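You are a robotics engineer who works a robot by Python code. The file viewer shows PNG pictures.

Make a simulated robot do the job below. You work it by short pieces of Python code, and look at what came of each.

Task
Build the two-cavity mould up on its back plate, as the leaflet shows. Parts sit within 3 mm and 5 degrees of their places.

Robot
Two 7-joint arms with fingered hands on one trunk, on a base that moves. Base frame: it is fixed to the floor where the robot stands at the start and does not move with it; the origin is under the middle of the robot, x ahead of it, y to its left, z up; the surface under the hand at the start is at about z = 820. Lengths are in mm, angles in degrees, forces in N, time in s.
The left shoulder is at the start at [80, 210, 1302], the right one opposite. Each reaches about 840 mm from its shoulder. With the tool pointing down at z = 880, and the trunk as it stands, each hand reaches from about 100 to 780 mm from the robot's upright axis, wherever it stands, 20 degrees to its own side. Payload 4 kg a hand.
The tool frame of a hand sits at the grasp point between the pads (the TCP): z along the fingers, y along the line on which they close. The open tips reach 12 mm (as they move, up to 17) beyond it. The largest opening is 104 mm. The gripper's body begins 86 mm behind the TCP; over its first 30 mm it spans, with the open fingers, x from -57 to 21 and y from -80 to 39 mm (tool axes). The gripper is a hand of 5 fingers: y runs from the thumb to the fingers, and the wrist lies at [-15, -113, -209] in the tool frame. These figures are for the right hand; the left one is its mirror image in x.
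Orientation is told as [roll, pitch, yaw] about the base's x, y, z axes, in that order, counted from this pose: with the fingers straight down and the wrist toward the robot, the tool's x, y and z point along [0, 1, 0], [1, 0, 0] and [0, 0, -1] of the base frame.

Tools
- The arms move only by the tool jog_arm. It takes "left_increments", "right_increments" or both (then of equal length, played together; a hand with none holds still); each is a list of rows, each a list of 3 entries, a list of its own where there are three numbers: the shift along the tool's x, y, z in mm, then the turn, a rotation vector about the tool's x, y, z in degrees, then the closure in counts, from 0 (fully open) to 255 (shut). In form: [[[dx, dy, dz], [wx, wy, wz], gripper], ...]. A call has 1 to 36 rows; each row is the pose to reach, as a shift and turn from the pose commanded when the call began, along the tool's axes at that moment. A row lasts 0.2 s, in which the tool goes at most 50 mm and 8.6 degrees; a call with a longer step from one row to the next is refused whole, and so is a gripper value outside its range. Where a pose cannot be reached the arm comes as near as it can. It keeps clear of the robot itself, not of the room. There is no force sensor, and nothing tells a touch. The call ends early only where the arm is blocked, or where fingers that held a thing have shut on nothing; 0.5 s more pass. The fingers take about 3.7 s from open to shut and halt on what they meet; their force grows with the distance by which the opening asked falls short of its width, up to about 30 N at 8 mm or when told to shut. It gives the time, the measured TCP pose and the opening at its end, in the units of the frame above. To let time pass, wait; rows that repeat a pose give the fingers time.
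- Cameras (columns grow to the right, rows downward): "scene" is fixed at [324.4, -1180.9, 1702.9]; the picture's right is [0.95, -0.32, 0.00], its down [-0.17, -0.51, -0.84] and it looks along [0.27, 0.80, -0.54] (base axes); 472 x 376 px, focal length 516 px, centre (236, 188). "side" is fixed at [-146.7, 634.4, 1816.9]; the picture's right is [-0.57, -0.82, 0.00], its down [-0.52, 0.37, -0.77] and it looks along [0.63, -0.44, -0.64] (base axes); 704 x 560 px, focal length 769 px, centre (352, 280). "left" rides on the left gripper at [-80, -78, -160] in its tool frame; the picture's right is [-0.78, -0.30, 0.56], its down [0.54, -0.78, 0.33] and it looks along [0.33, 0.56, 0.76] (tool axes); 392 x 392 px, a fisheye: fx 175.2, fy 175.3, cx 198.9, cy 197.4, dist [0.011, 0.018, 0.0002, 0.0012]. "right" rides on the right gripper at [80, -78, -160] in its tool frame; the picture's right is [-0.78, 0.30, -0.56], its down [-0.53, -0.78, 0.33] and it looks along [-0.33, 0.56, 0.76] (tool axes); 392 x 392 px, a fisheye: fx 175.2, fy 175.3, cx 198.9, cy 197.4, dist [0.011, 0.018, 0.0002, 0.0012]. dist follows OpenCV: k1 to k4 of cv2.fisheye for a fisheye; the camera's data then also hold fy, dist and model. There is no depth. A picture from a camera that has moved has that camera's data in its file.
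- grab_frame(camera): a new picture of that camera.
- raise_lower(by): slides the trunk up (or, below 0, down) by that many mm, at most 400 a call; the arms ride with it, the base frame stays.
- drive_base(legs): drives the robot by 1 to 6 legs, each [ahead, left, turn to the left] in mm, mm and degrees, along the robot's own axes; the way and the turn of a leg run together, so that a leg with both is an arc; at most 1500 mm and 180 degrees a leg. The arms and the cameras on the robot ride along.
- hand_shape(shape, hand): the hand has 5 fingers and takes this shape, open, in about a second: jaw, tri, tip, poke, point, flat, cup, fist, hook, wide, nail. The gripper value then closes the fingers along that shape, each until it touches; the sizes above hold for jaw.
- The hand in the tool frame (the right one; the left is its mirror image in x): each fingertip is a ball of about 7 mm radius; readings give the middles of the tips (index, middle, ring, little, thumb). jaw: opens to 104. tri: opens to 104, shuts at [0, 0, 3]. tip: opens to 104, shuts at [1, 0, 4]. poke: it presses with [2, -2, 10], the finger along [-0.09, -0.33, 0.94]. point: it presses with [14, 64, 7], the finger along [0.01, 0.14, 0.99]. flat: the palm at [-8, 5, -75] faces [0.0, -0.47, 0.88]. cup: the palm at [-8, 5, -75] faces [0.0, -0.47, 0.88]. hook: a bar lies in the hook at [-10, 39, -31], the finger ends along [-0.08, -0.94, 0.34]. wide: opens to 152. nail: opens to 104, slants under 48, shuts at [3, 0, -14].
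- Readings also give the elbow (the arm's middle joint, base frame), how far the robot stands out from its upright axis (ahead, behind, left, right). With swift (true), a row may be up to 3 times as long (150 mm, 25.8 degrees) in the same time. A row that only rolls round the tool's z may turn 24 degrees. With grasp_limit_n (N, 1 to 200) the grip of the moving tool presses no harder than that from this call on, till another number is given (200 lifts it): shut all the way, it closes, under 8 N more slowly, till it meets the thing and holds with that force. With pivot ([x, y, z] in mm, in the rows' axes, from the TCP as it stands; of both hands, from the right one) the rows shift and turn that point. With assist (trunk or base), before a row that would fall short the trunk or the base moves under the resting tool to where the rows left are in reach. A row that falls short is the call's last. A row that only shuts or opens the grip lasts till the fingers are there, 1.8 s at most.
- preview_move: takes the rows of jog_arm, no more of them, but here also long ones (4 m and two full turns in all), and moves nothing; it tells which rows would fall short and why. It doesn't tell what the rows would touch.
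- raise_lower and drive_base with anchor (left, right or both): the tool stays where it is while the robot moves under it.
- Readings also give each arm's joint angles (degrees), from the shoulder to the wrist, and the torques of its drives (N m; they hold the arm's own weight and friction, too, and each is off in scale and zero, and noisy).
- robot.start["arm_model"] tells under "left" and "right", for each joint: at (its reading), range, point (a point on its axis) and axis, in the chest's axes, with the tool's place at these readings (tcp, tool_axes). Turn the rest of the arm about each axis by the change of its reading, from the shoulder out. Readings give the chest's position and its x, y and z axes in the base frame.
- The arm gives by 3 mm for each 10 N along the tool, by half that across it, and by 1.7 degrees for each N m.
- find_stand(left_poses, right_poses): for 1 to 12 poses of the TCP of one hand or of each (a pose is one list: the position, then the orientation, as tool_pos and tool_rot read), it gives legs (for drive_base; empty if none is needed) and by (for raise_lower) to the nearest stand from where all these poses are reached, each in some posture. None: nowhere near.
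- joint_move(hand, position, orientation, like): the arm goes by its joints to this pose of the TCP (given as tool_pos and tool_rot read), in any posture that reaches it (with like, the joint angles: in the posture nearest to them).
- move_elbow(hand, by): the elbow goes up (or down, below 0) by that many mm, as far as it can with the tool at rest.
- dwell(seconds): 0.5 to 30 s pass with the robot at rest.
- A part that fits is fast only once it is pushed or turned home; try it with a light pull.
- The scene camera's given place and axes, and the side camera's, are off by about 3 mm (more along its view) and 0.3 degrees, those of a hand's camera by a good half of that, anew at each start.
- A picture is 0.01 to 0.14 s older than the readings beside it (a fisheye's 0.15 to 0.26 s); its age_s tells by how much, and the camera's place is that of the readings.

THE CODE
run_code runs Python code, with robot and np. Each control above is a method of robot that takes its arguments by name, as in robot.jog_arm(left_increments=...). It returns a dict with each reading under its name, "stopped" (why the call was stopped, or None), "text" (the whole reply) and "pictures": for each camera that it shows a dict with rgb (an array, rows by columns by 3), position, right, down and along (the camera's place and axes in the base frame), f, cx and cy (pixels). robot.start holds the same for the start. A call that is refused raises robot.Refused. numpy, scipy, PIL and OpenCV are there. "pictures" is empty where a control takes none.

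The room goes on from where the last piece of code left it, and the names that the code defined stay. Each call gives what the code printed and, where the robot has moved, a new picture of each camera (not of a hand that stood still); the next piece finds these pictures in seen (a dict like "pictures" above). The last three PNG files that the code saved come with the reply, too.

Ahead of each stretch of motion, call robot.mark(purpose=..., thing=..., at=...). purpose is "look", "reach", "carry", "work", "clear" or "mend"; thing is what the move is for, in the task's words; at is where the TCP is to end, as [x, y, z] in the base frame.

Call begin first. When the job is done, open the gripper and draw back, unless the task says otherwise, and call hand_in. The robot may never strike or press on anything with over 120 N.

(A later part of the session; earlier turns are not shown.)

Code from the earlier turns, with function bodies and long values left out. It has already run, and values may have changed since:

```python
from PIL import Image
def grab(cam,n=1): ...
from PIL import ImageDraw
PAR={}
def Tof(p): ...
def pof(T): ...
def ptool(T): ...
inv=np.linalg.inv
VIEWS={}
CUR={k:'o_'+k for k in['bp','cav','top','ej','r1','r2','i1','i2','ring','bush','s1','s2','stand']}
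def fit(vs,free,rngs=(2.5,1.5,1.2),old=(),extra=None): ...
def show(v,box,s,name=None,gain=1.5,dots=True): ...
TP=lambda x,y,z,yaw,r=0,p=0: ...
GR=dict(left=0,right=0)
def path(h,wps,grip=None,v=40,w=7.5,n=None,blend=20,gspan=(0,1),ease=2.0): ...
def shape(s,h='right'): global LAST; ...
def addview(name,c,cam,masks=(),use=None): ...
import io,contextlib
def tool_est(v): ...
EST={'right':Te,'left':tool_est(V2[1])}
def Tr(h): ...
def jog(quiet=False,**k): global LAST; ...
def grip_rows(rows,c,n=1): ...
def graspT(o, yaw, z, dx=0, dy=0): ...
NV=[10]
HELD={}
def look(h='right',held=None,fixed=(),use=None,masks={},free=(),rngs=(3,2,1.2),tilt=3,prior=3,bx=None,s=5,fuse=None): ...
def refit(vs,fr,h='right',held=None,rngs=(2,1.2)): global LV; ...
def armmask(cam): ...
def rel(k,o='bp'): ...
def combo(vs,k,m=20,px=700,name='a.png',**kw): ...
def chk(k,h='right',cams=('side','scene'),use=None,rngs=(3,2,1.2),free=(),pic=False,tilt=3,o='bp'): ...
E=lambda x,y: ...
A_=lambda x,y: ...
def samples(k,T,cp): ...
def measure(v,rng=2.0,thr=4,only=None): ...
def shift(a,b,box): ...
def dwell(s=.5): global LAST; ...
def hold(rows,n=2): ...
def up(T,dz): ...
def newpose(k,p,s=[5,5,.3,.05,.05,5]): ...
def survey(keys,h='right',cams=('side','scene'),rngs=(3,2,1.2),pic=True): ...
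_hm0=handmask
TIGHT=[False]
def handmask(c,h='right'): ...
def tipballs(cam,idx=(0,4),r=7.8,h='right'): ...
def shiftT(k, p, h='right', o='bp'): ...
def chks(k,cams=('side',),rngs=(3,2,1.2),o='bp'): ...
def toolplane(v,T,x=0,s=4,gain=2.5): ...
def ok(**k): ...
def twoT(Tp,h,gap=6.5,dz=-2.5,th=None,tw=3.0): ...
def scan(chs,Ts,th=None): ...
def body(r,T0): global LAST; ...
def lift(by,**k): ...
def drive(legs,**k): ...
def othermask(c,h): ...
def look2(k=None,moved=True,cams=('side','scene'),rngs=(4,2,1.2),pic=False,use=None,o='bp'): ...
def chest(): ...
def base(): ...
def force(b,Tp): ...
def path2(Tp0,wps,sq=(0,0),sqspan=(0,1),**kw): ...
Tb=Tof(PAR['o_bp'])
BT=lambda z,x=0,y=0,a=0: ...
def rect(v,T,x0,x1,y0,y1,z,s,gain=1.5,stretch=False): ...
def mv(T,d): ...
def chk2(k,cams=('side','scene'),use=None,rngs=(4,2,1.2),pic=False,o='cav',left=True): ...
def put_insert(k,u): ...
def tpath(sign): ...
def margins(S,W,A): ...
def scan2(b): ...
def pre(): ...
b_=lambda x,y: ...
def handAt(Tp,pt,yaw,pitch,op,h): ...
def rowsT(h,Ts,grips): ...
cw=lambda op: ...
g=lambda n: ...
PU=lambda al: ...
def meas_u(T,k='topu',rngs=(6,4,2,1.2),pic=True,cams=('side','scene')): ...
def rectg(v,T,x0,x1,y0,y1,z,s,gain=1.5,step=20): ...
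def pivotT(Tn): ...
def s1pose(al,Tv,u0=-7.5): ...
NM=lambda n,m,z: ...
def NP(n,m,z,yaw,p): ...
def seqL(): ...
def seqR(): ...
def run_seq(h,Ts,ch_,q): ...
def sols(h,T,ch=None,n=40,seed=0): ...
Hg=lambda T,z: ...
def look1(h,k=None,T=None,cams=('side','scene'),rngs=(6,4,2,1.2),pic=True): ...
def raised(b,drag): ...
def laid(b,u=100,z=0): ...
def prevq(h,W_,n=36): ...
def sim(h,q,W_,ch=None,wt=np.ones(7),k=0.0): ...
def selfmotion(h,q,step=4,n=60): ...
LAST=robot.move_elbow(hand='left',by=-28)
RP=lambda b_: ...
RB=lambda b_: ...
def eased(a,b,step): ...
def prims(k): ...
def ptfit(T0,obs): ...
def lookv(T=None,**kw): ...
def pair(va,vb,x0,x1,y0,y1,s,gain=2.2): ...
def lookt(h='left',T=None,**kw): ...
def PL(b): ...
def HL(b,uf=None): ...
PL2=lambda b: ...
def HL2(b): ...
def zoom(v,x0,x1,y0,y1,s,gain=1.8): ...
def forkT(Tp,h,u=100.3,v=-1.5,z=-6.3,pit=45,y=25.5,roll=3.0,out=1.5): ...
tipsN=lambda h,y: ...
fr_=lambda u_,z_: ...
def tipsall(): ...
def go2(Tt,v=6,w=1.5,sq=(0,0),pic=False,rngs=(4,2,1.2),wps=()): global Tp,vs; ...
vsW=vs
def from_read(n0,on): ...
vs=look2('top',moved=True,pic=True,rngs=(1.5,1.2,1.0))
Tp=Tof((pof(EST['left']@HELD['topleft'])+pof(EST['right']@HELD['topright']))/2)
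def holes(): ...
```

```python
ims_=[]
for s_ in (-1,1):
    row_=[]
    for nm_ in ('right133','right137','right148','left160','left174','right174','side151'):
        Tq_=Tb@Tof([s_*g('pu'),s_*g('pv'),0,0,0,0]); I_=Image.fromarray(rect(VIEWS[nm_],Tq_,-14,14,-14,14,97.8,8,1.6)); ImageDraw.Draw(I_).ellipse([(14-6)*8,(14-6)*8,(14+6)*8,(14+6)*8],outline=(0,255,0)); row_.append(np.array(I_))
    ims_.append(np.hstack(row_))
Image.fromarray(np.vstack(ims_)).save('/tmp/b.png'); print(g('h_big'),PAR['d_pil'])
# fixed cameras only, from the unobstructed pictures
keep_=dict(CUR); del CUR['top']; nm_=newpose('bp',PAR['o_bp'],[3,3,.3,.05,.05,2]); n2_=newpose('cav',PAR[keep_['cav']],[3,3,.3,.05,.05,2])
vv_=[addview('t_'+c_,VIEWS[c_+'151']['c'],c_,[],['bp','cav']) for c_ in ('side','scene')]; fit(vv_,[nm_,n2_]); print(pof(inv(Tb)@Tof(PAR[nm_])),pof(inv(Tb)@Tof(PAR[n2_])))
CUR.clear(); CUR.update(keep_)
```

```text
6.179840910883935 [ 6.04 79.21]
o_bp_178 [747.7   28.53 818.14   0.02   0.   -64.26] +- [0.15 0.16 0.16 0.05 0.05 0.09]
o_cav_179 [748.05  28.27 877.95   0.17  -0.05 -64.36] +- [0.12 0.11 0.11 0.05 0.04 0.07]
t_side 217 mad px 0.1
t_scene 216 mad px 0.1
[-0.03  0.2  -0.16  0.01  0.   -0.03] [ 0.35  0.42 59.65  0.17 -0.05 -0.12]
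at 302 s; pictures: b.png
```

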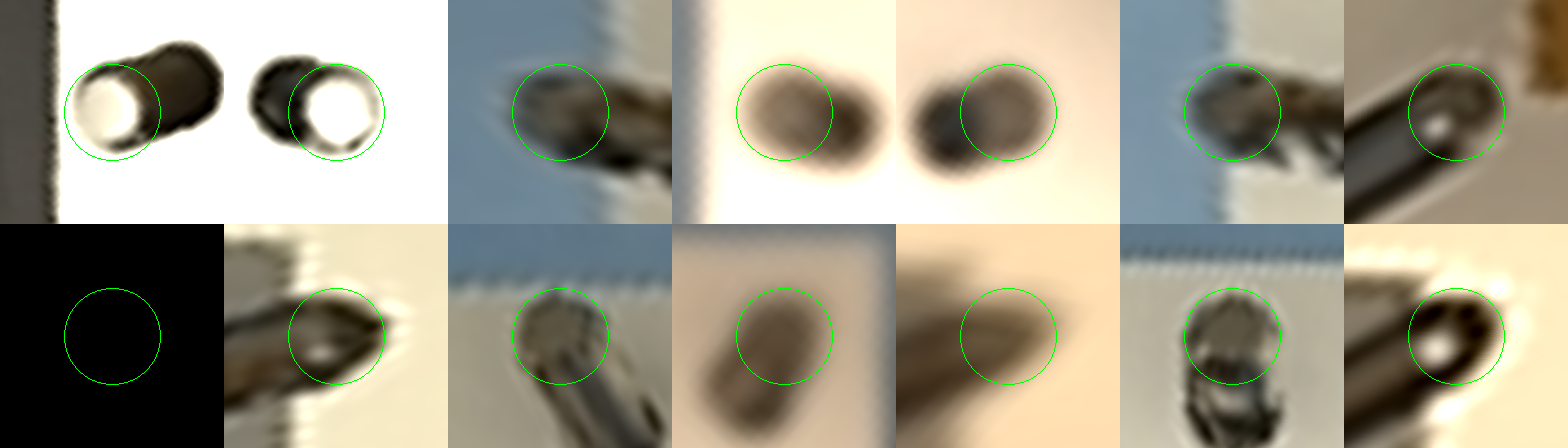

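```python
go2(BT(101.5,0,.3),v=3,rngs=(2,1.2,1.2)); holes()
```

```text
!! ["left joints allow a turn about the tool's z of: [140.0, -50.0]", "right joints allow a turn about the tool's z of: [20.0, -80.0]"]
left force on hand, plate axes [ 0.3  0.1 -1.3]
right force on hand, plate axes [-0.6 -0.1 -0.6]
o_top_180 [748.01  28.59 920.06  -0.06   0.08 -64.06] +- [0.1  0.13 0.13 0.15 0.08 0.05] | left180 331 mad px 0.1 | right180 411 mad px 0.1 | side180 52 mad px 0.1 | scene180 26 mad px 0.1
left tips in plate [[-100.7, 14.2, -7.5], [-99.2, -3.0, -3.7], [-104.0, -20.1, -4.2]]
right tips in plate [[102.6, 15.9, -7.2], [100.9, -0.4, -4.0], [107.6, -18.4, -5.2]]
top rel bp [  0.05   0.52 101.75  -0.06   0.08   0.18]
left [[-116.2, -35.2, 0.9], [-67.3, 6.7, 28.9]]
right [[116.0, -33.6, 4.3], [65.7, 7.2, 29.1]]
holes - pillars [[0.2, 0.2, 101.9], [-0.1, 0.8, 101.6]]
at 303 s; pictures: scene, right, left, side
```

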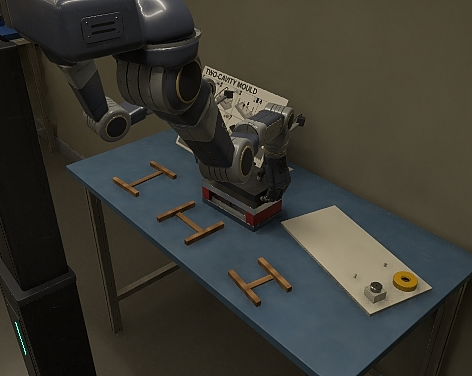

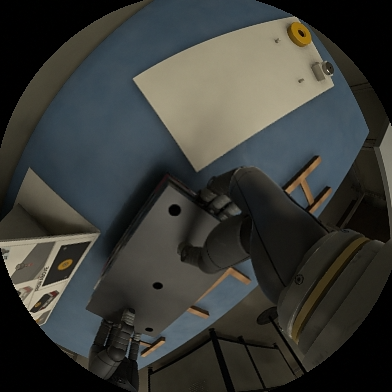

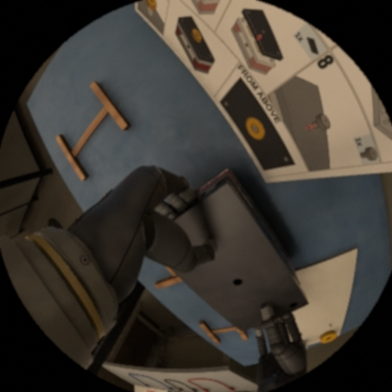

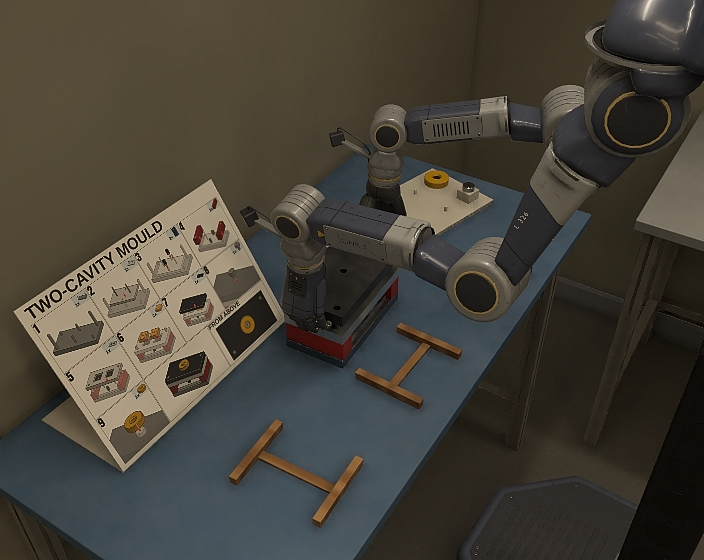

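```python
B2=base(); go2(BT(91.3,0,.3),v=2.5,rngs=(3,2,1.2),pic=True); holes()
for h_ in GR: print(h_,ptool(inv(Tp)@EST[h_]),ptool(inv(Tb)@EST[h_]))
```

```text
!! ["left joints allow a turn about the tool's z of: [130.0, -50.0]", "right joints allow a turn about the tool's z of: [20.0, -80.0]"]
left force on hand, plate axes [ 0.3 -1.1  5.1]
right force on hand, plate axes [0.4 0.4 3.2]
o_top_181 [747.85  28.91 912.03   0.02   0.11 -64.29] +- [0.1  0.13 0.12 0.15 0.08 0.05] | left181 327 mad px 0.12 | right181 400 mad px 0.1 | side181 54 mad px 0.08 | scene181 32 mad px 0.07
left tips in plate [[-100.2, 13.1, -6.8], [-98.7, -3.2, -4.4], [-104.4, -19.7, -4.5]]
right tips in plate [[102.7, 16.0, -7.4], [101.1, -0.3, -4.3], [107.1, -17.0, -5.5]]
top rel bp [-0.31  0.52 93.73  0.01  0.11 -0.05]
left [[-117.1, -34.1, 0.3], [-67.1, 6.4, 29.2]]
right [[116.3, -33.4, 4.1], [65.8, 7.2, 28.9]]
holes - pillars [[-0.3, 0.6, 93.9], [-0.3, 0.4, 93.6]]
left [-84.44   7.5   15.07  -2.21  44.9  176.96] [-84.71   8.09 108.96  -2.22  44.79 176.9 ]
right [84.86  8.62 15.41  2.95 42.28  3.55] [ 84.59   9.06 108.97   2.98  42.39   3.51]
at 306 s; pictures: scene, right, left, side, a.png
```

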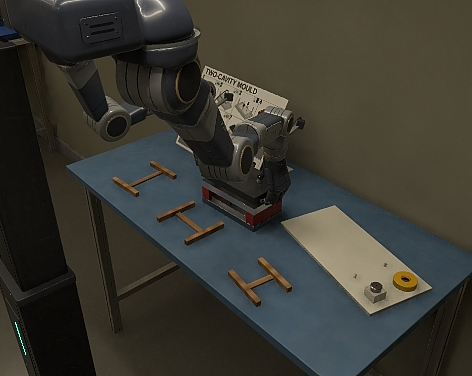

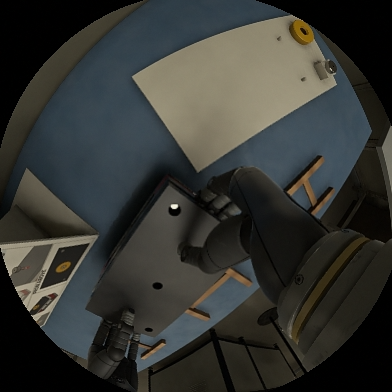

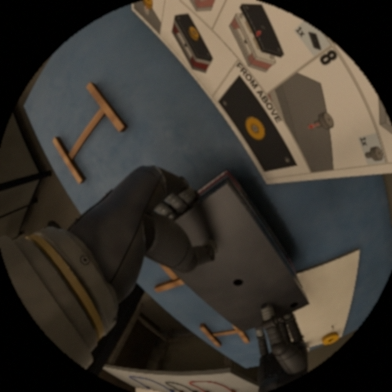

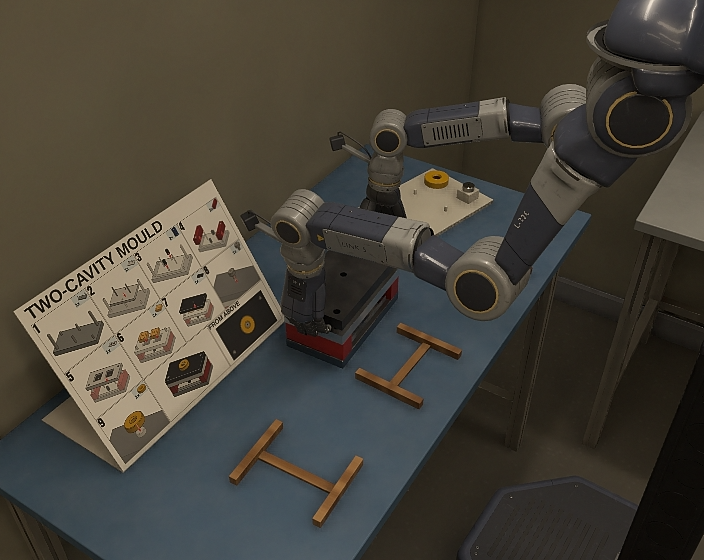

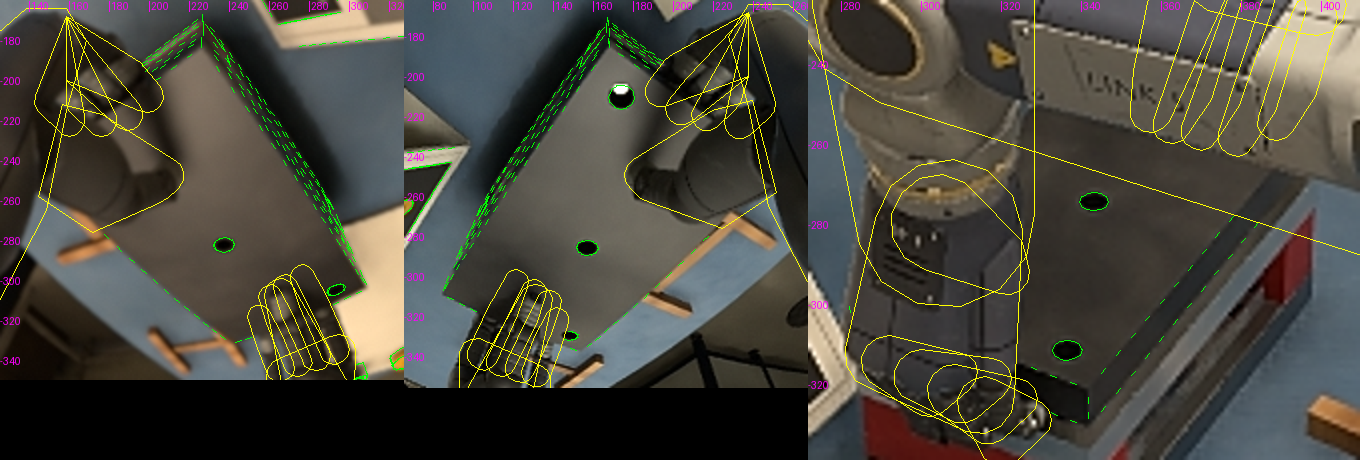

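```python
def outrows(seq,c):
    return {h:hold(rowsT(h,[mv(EST[h],[s*(du+(ex if h=='left' else 0)),0,dz]) for du,dz,ex in seq],[c]*len(seq))) for h,s in (('left',-1),('right',1))}
rows_=outrows([(0,0,0),(.5,0,1),(2,-.5,2),(4,-1,2.5),(6,-1.7,2.5),(8,-2.5,2.5)],160); ok(**rows_); jog(quiet=True,**rows_); force(B2,Tb)
newpose('top',pof(BT(90,0,.4)),[3,3,4,3,3,2])
for h_ in GR: HELD['top'+h_]=inv(EST[h_])@BT(90,0,.4)
vs=look2('top',moved=True,pic=True,rngs=(6,4,2,1.2)); Tp=Tof(PAR[CUR['top']]); tipsall(); holes()
```

```text
!! ["left joints allow a turn about the tool's z of: [130.0, -40.0]", "right joints allow a turn about the tool's z of: [20.0, -80.0]"]
left force on hand, plate axes [ 7.8 -0.7 10.5]
right force on hand, plate axes [-6.4  0.2  6. ]
o_top_183 [747.68  28.86 910.79   2.56   0.24 -64.35] +- [0.1  0.12 0.12 0.14 0.08 0.05] | left183 339 mad px 0.1 | right183 410 mad px 0.09 | side183 53 mad px 0.1 | scene183 31 mad px 0.1
left tips in plate [[-105.7, 13.6, -6.0], [-103.7, -2.1, -4.2], [-109.2, -19.0, -3.8]]
right tips in plate [[108.2, 16.7, -5.7], [108.0, -0.4, -4.8], [112.8, -16.3, -4.0]]
top rel bp [-0.34  0.34 92.49  2.56  0.24 -0.12]
left [[-121.7, -33.5, 2.9], [-71.4, 8.6, 30.5]]
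right [[123.0, -30.9, 5.8], [70.6, 10.0, 29.9]]
holes - pillars [[-0.4, 0.6, 91.1], [-0.3, 0.1, 93.9]]
at 308 s; pictures: scene, right, left, side, a.png
```

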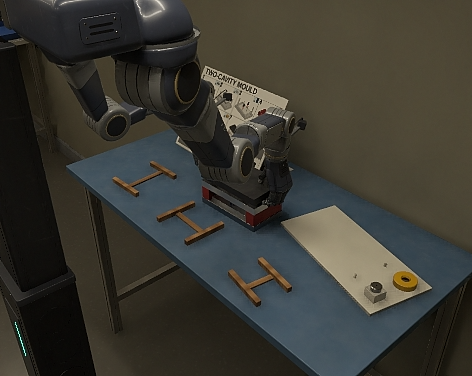

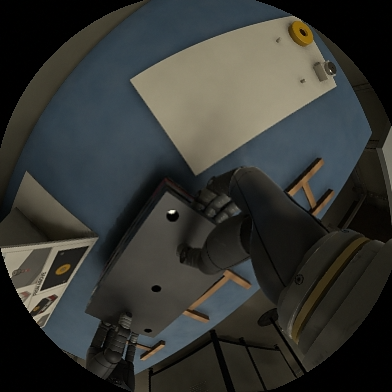

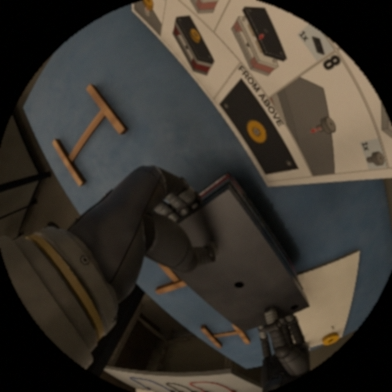

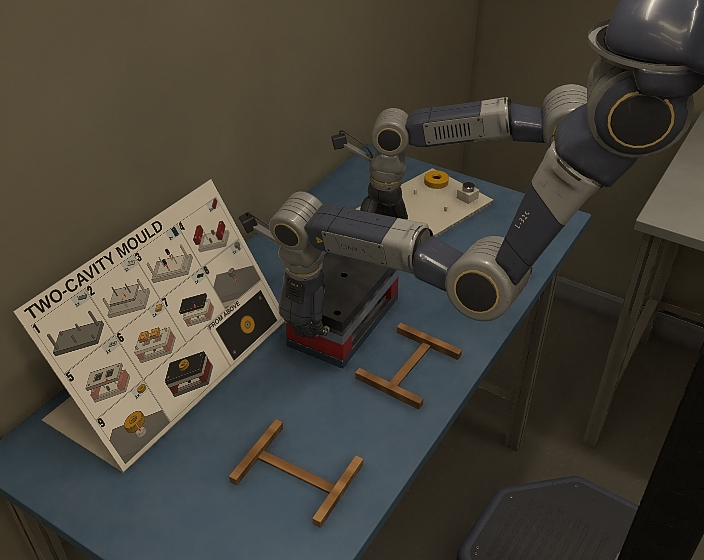

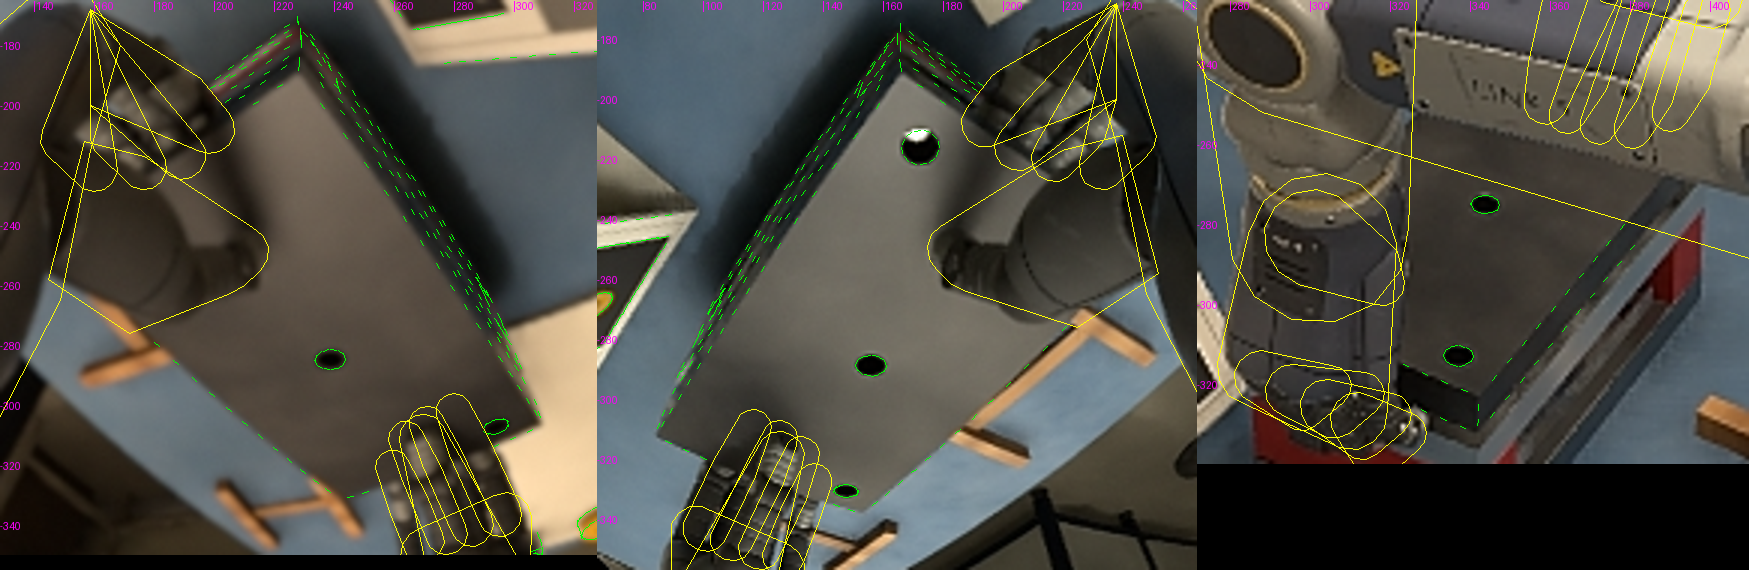

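```python
seq_=[(0,0,1,1.5),(0,0,2,3.5),(0.5,-.3,3,5.5),(2,-.8,3,6),(4,-1.5,3,6),(6,-2.5,3,6),(8,-3.5,3,6),(10,-4.5,3,6),(13,-5,3,6),(17,-5,3,6),(20,-4,3,6)]
rows_={}
for h_,s_ in (('left',-1),('right',1)):
    pv_=BT(87,s_*111,-17.5)
    rows_[h_]=hold(rowsT(h_,[mv(pv_@Tof([0,0,0,0,0,-s_*a_])@inv(pv_)@EST[h_],[s_*(du+(ex_ if h_=='left' else 0)),0,dz]) for du,dz,ex_,a_ in seq_],[160]*len(seq_)))
ok(**rows_); jog(quiet=True,**rows_); force(B2,Tb)
for h_ in GR: HELD['top'+h_]=inv(EST[h_])@BT(81,0,.4)
vs=look2('top',moved=True,pic=True,rngs=(6,4,2,1.2)); Tp=Tof(PAR[CUR['top']]); tipsall(); holes()
```

```text
!! ["left joints allow a turn about the tool's z of: [130.0, -40.0]", "right joints allow a turn about the tool's z of: [20.0, -80.0]"]
left force on hand, plate axes [3.2 0.7 7.1]
right force on hand, plate axes [-3.2  0.3  6.5]
o_top_184 [747.95  28.59 897.95   0.    -0.01 -64.16] +- [0.12 0.12 0.12 0.15 0.08 0.06] | left184 310 mad px 0.1 | right184 437 mad px 0.1 | side184 49 mad px 0.09 | scene184 32 mad px 0.1
left tips in plate [[-135.1, 15.5, 0.2], [-134.0, -1.2, 2.2], [-136.2, -19.1, 3.4]]
right tips in plate [[132.6, 17.1, 5.2], [131.3, -0.6, 5.0], [132.2, -15.8, 7.0]]
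top rel bp [ 0.02  0.47 79.65  0.   -0.01  0.08]
left [[-145.2, -34.6, 10.9], [-98.3, 11.4, 39.2]]
right [[142.5, -32.8, 14.2], [93.0, 11.3, 41.8]]
holes - pillars [[0.1, 0.3, 79.6], [-0.0, 0.6, 79.7]]
at 311 s; pictures: scene, right, left, side, a.png
```

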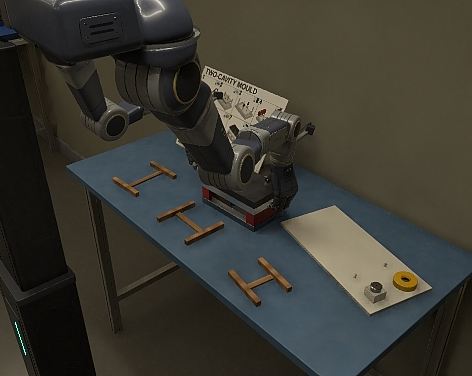

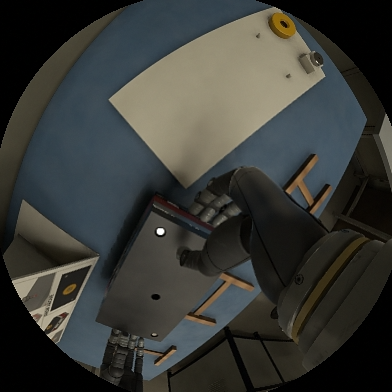

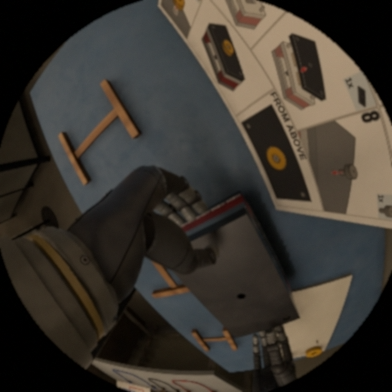

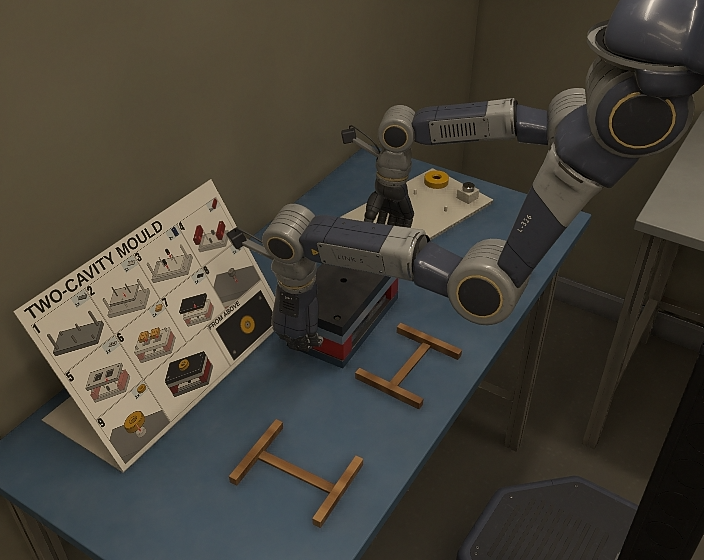

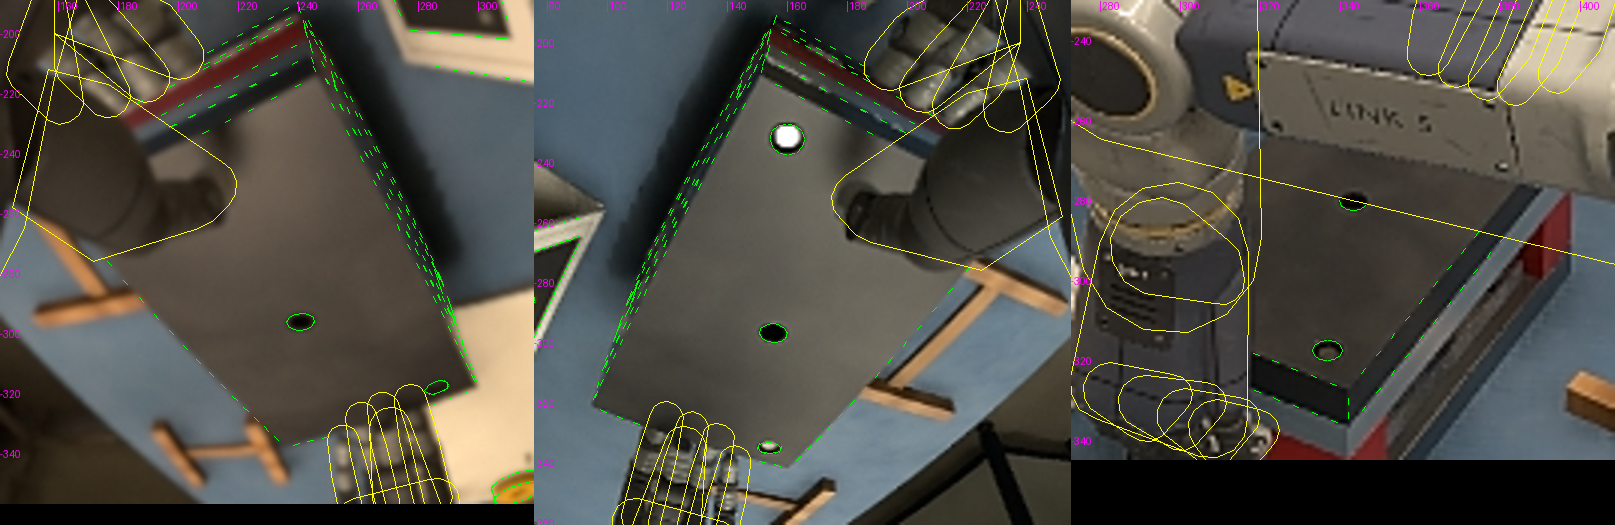

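```python
print(PAR['d_bush'],PAR['d_ring'],PAR['d_stand'],g('h_c')); print([PAR[CUR[k_]].round(1) for k_ in ('bush','ring','stand')])
survey(['bush','ring','stand'])
```

```text
[13.68 10.77  6.   18.  ] [29.19 14.75 10.  ] [18.03 17.92 23.73] 6.237076877120962
[array([ 920.8, -436.5,  851.5,   -0. ,    0. ,    0. ]), array([1015. , -422. ,  827.9,    0. ,   -0. ,    0. ]), array([ 921. , -436.7,  827.4,    0. ,   -0. ,    7.9])]
bush [ 921.02 -436.72  851.61   -0.      0.      0.  ] moved [ 0.22 -0.22 -0.  ] n 56 mad 0.1
ring [1015.   -421.74  827.73   -0.     -0.     -0.  ] moved [-0.01  0.21 -0.  ] n 108 mad 0.11
stand [ 921.06 -436.71  827.61    0.     -0.02    7.62] moved [ 0.04 -0.03 -0.33] n 92 mad 0.1
tool [807.79 -69.76 924.03   3.11  41.98 -66.44]
at 311 s; pictures: none, as the robot has not moved
```

```python
ob_=PAR[CUR['bush']]; Tg=graspT(ob_,5,862.3,0,-1.0)
Wr=[mv(EST['right'],[25,0,55]),up(Tg,65+30)]; Wl=[mv(EST['left'],[-15,-10,60]),NP(410,-110,1030,45,15)]
n_=len(path('right',Wr,v=32,w=6)); rr=path('right',Wr,n=n_,grip=110); rl=path('left',Wl,n=n_,grip=60); ok(left=rl,right=rr)
robot.mark(purpose='reach',thing='sprue bush',at=Tg[:3,3].round().tolist())
jog(left=rl,right=rr,grasp_limit_n=200)
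shape('tri','right'); lift(-65)
rr=hold(path('right',[up(Tg,18)],grip=115,n=5)); ok(right=rr); jog(right=rr)
vs=survey(['bush','ring','stand']); combo(vs,'bush',14,520,gain=1.5)
print((inv(EST['right'])@np.r_[PAR[CUR['bush']][:3],1]))
```

```text
t 316.3 stopped None left [420.1, 55.7, 1030.1] [-0.5, 14.8, 67.9] w 81.3 q [24.9, -35.3, -3.0, 132.3, -10.7, -76.7, 25.5] tq [-0.05, -2.07, 0.14, 6.81, -0.18, 0.58, 0.02] chest [301.2, -283.1, 1437.7] elb [171.3, -192.9, 1204.3]
  tips [[-6.4, 45.7, 4.0], [11.0, 46.3, 4.2], [27.4, 46.9, -0.2], [41.6, 46.0, -13.1], [0.0, -47.9, 3.5]]
  est [ 420.59   57.48 1030.     -0.     15.     67.8 ]
t 316.3 stopped None right [919.7, -436.5, 959.4] [0.0, 0.1, 4.6] w 58.1 q [32.4, 15.5, -13.7, 76.0, 6.0, -54.1, -4.0] tq [0.08, 8.5, 0.46, 6.73, 0.04, 0.78, -0.06] chest [301.2, -283.1, 1437.7] elb [507.3, -467.0, 1145.6]
  tips [[5.8, 35.8, 3.2], [-10.9, 35.3, 3.8], [-27.8, 36.4, 0.2], [-43.2, 39.2, -11.3], [-0.3, -36.8, 2.8]]
  est [ 922.01 -436.63  957.3     0.      0.      5.  ]
!! ["left joints allow a turn about the tool's z of: [240.0, -60.0]", "right joints allow a turn about the tool's z of: [130.0, -110.0]"]
t 317.2 stopped None right [919.5, -436.8, 959.6] [0.0, 0.0, 4.6] w 96.8 q [32.4, 15.5, -13.7, 76.1, 6.0, -54.1, -4.0] tq [-0.13, 8.93, 0.48, 6.65, -0.01, 0.85, -0.04] chest [301.0, -283.3, 1437.7] elb [507.3, -467.0, 1145.6]
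  tips [[9.4, 55.5, 4.1], [-9.4, 58.9, 4.5], [-26.1, -7.3, -51.7], [-35.8, -9.3, -56.4], [0.1, -57.9, 1.9]]
left [420.69  58.28 965.7   -0.    15.    67.8 ] [24.6, -35.4, -2.8, 132.4, -10.7, -76.6, 25.7]
right [ 921.31 -436.93  893.7     0.1    -0.      5.  ] [34.5, 15.7, -16.5, 76.2, 6.3, -54.3, -3.3]
None [297.7, -285.5, 20.7] [300.8, -283.2, 1372.4] []
t 320.5 stopped None right [919.3, -437.6, 882.0] [0.1, 0.1, 4.6] w 55.7 q [34.4, 15.5, -16.4, 73.7, 6.4, -51.6, -3.6] tq [-0.27, 8.82, 0.53, 6.45, -0.01, 0.82, -0.03] chest [300.9, -283.2, 1372.4] elb [506.1, -470.7, 1082.3]
  tips [[8.9, 35.2, 3.7], [-9.1, 35.0, 4.7], [-25.3, -7.7, -55.5], [-36.6, -8.3, -61.6], [0.4, -36.5, 3.0]]
  est [ 922.01 -436.63  880.3     0.      0.      5.  ]
!! ["right joints allow a turn about the tool's z of: [120.0, -100.0]"]
bush [ 920.9  -436.56  851.68   -0.      0.     -0.  ] moved [-0.12  0.16 -0.  ] n 54 mad 0.18
ring [1015.12 -421.51  827.81   -0.     -0.     -0.  ] moved [ 0.13  0.23 -0.  ] n 85 mad 0.11
stand [ 921.01 -436.64  827.6     0.     -0.01    9.11] moved [-0.04  0.07  1.49] n 82 mad 0.11
tool [ 919.89 -438.    880.76   -0.04    0.12    4.64]
[ 1.37  1.18 29.08  1.  ]
at 320 s; pictures: scene, right, left, side, a.png
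```

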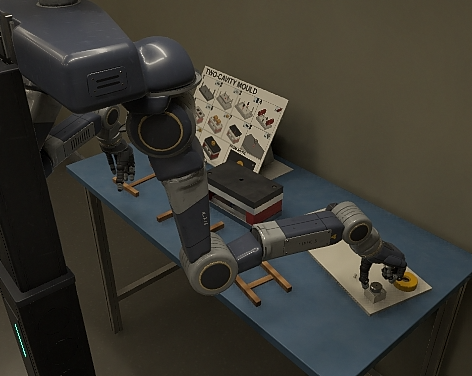

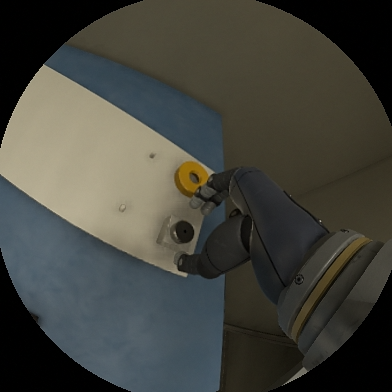

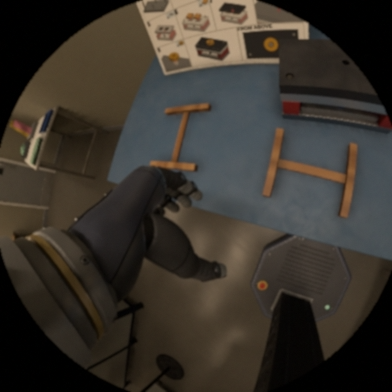

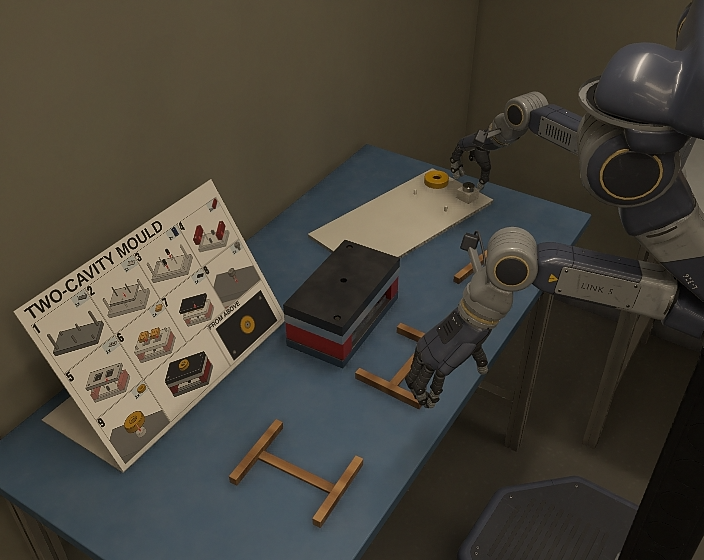

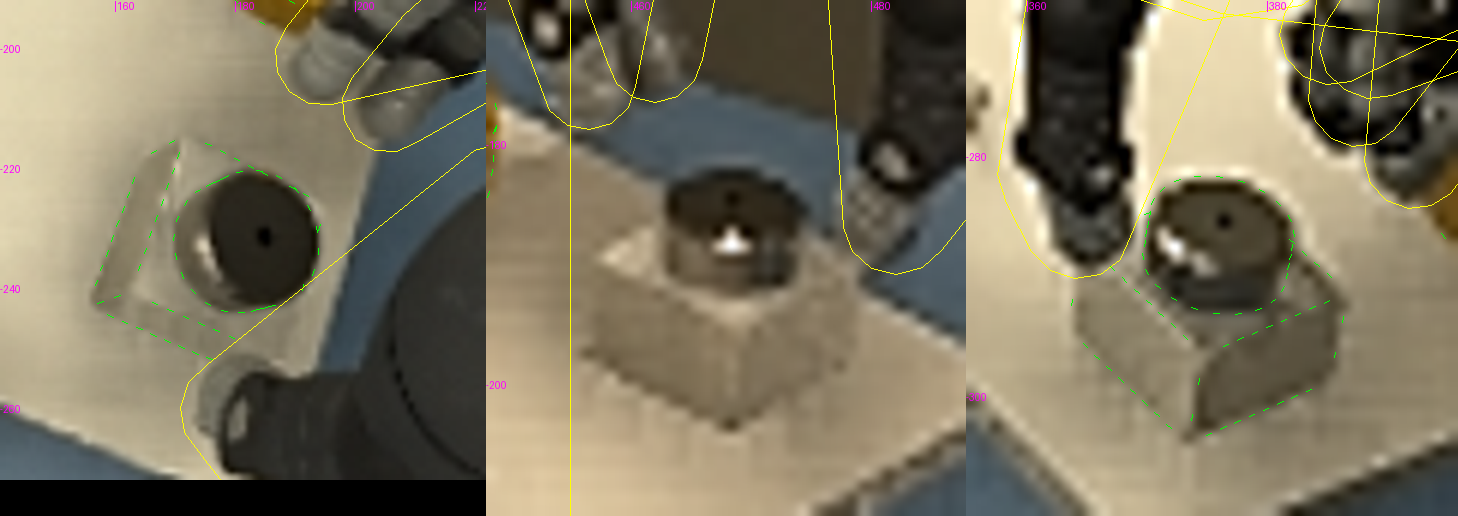

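```python
ob_=PAR[CUR['bush']]; Tg=graspT(ob_,5,864.0,0,-1.0)
rr=grip_rows(hold(path('right',[Tg],grip=150,v=7),1),255,2); B1=base(); jog(right=rr,grasp_limit_n=8); force(B1,np.eye(4))
HELD['bush']=inv(EST['right'])@Tof(ob_); TIGHT[0]=True
if 20<LAST['right_grip_width']<29:
    robot.mark(purpose='carry',thing='sprue bush',at=(BT(114))[:3,3].round().tolist())
    rr=hold(path('right',[up(EST['right'],34)],v=7)); jog(right=rr)
vs=chks('bush',cams=('side','scene'),o='stand')
```

```text
t 323.7 stopped None right [923.3, -435.7, 865.1] [-0.2, -0.3, 5.2] w 18.5 q [34.0, 15.9, -16.5, 70.0, 6.8, -47.9, -4.2] tq [0.18, 8.72, 0.51, 5.77, -0.06, 0.62, -0.08] chest [300.7, -283.1, 1372.4] elb [508.9, -473.4, 1078.8]
  tips [[8.4, 15.1, 3.7], [-8.8, 17.5, 3.8], [-25.2, -7.1, -62.1], [-35.6, -6.8, -67.6], [-1.7, -20.4, 3.0]]
  est [ 921.9  -436.47  864.      0.     -0.      5.  ]
!! ["right joints allow a turn about the tool's z of: [110.0, -90.0]"]
left force on hand, plate axes [0. 0. 0.]
right force on hand, plate axes [-0.3  0.3  1.4]
o_bush_193 [ 921.89 -437.09  852.29   -0.95   -0.05    0.  ] +- [0.29 0.22 0.27 1.41 1.51 3.  ]
right193 66 mad px 0.2
side193 14 mad px 0.16
scene193 17 mad px 0.24
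tool est [ 922.82 -436.12  864.52   -0.23   -0.25    5.26] was [ 921.9  -436.47  864.      0.     -0.      5.  ]
bush in tool [ -0.83  -1.07  12.23 179.26  -0.22  95.26]
bush rel stand [ 0.8  -0.58 24.68 -0.95 -0.04 -9.11]
at 324 s; pictures: scene, right, side, a.png
```

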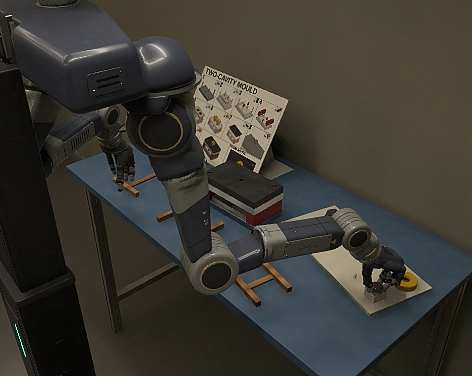

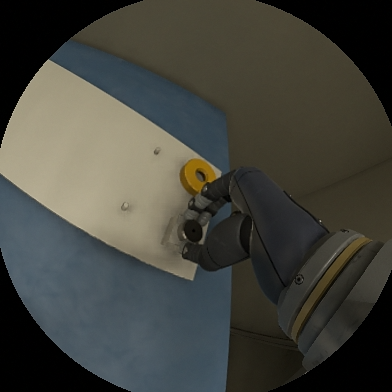

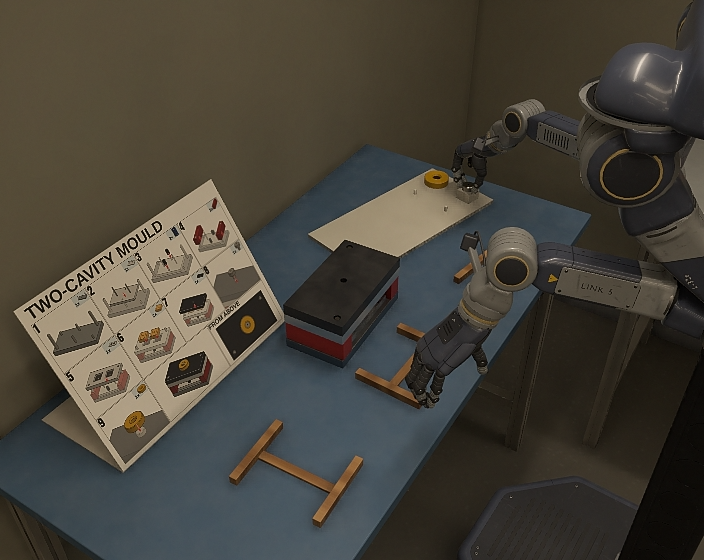

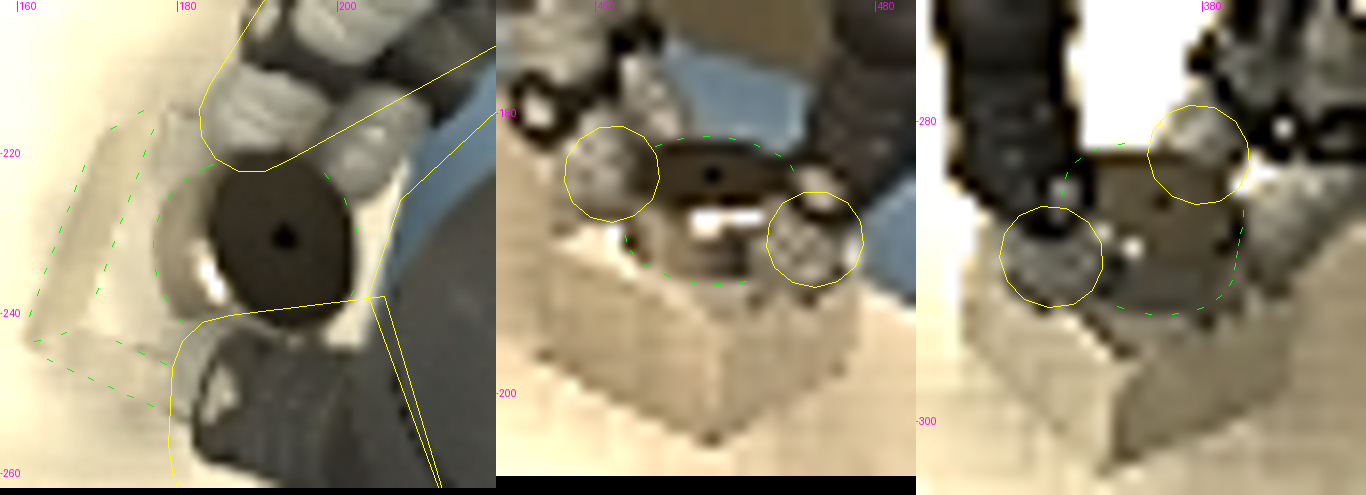

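```python
robot.mark(purpose='carry',thing='sprue bush',at=(BT(114))[:3,3].round().tolist())
rr=hold(path('right',[up(EST['right'],36)],v=7)); jog(right=rr)
vs=chks('bush',cams=('side','scene'),o='stand')
```

```text
t 325.8 stopped None right [921.7, -435.1, 899.5] [-0.2, -0.4, 5.0] w 18.5 q [34.1, 16.1, -16.1, 76.5, 6.4, -54.6, -3.7] tq [-0.23, 9.6, 0.58, 6.48, 0.03, 0.93, -0.02] chest [301.1, -283.2, 1372.4] elb [512.3, -469.7, 1078.1]
  tips [[9.5, 16.1, 5.4], [-9.3, 16.4, 3.1], [-24.1, -5.0, -65.2], [-36.6, -6.6, -69.1], [-0.9, -20.4, 2.9]]
  est [ 922.82 -436.12  900.52   -0.23   -0.25    5.26]
!! ["right joints allow a turn about the tool's z of: [130.0, -110.0]"]
o_bush_194 [ 922.34 -437.4   886.5     0.92    0.91   -0.03] +- [0.2  0.16 0.21 0.72 0.74 3.  ]
right194 90 mad px 0.1
side194 31 mad px 0.32
scene194 31 mad px 0.19
tool est [ 922.69 -436.46  899.26   -0.29   -0.22    5.11] was [ 922.82 -436.12  900.52   -0.23   -0.25    5.26]
bush in tool [  -0.84   -0.49   12.76 -178.81   -1.15   95.14]
bush rel stand [ 1.2  -0.96 58.9   0.91  0.92 -9.14]
at 326 s; pictures: scene, right, side, a.png
```

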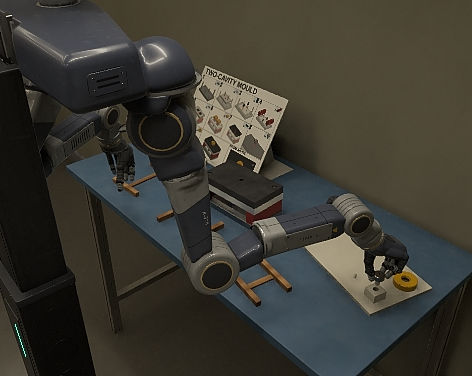

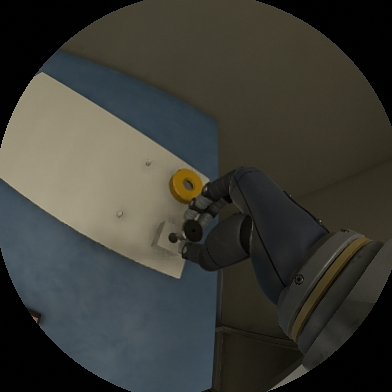

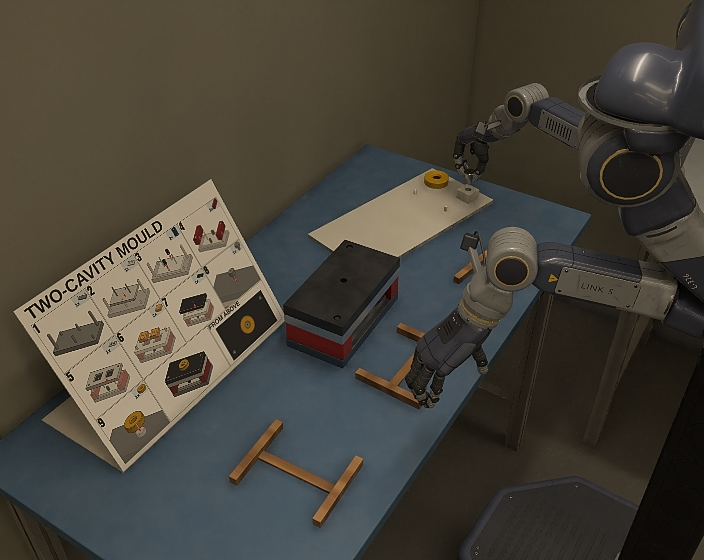

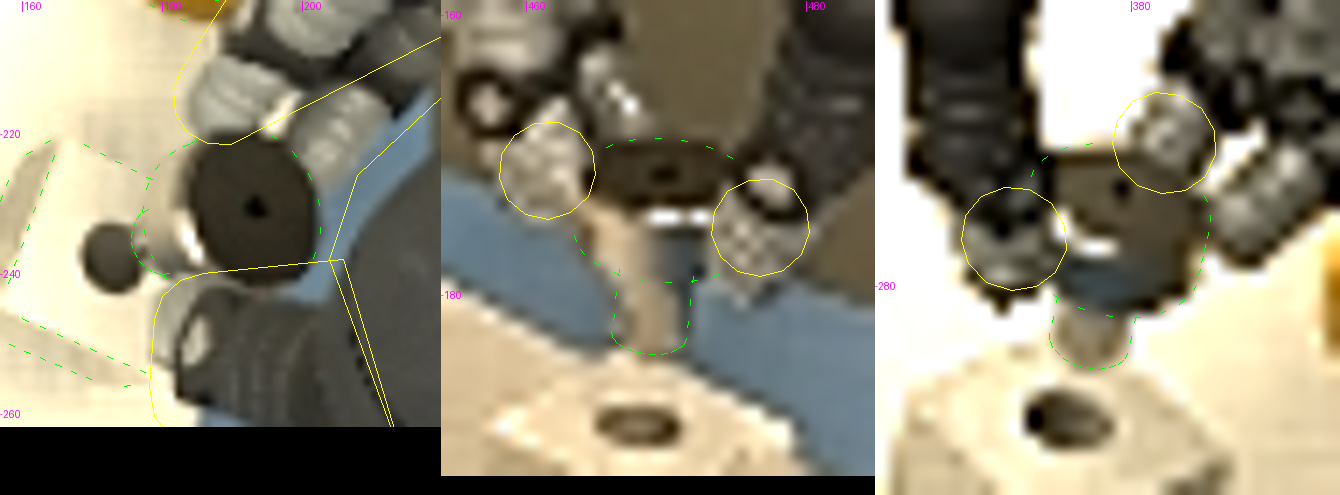

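```python
TT_=Tof(PAR[CUR['top']]); ch0=(TT_@[0,0,21.95,1])[:3]; hb_=HELD['bush'][:3,3]
Th=graspT(ch0,35,ch0[2]+18+8+hb_[2],hb_[0],hb_[1])
rr=hold(path('right',[TP(870,-300,975,14),up(Th,20),Th],v=32,blend=30)); ok(right=rr); jog(right=rr)
def chkb(k,dz,rngs=(3,2,1.2)):
    f=io.StringIO()
    with contextlib.redirect_stdout(f):
        vs=look('right',held=k,fixed=('side','scene'),masks={'side':tipballs('side'),'scene':armmask('scene')},rngs=rngs,fuse=[k,'top'],tilt=2)
        c=grab('left',3); v=addview('left%d'%NV[0],c,'left',_hm0(c,'left')+othermask(c,'left')); fit([v],['v_'+v['name']],rngs=(4,3,1.5))
    f=io.StringIO()
    with contextlib.redirect_stdout(f): vs=refit(vs+[v],LV[1]+['v_'+v['name']],'right',k,(1.5,1.2))
    print(' | '.join(l for l in f.getvalue().split('\n') if l and not l.startswith('v_'))); rel(k,'top')
    print('lower end rel hole',(inv(TT_)@Tof(PAR[CUR[k]])@[0,0,dz,1])[:3]-[0,0,21.95]); combo(vs,k,9,400,gain=2.2); return vs
vs=chkb('bush',-18,(4,3,2,1.2))
```

```text
t 330.9 stopped None right [749.3, 30.7, 961.4] [0.3, -0.3, 35.0] w 18.4 q [-22.4, 39.7, -36.2, 60.5, -2.4, -65.2, 43.7] tq [0.25, 13.06, 1.6, 6.35, -0.68, 0.62, -0.06] chest [301.3, -282.3, 1372.2] elb [589.3, -339.0, 1132.0]
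  tips [[9.4, 16.3, 4.3], [-8.5, 17.5, 4.0], [-25.1, -3.1, -65.2], [-36.6, -6.6, -69.1], [1.1, -19.4, 3.4]]
  est [747.87  29.56 958.66  -0.     0.    35.  ]
!! ["right joints allow a turn about the tool's z of: [60.0, -100.0]"]
o_bush_195 [747.76  31.   949.16   1.95   0.36  29.79] +- [0.43 0.21 0.46 0.88 0.89 3.  ] | right195 353 mad px 0.1 | side195 151 mad px 0.1 | scene195 51 mad px 0.1 | left195 262 mad px 0.11 | tool est [748.59  30.54 960.78   0.3   -0.09  35.  ] was [748.59  30.54 960.76   0.3   -0.09  35.  ] | bush in tool [   0.79   -0.43   11.62 -178.36   -0.42   95.21]
bush rel top [-2.24  0.88 51.21  1.96  0.36 93.95]
lower end rel hole [-2.85  0.73 11.27]
at 331 s; pictures: scene, right, side, a.png
```

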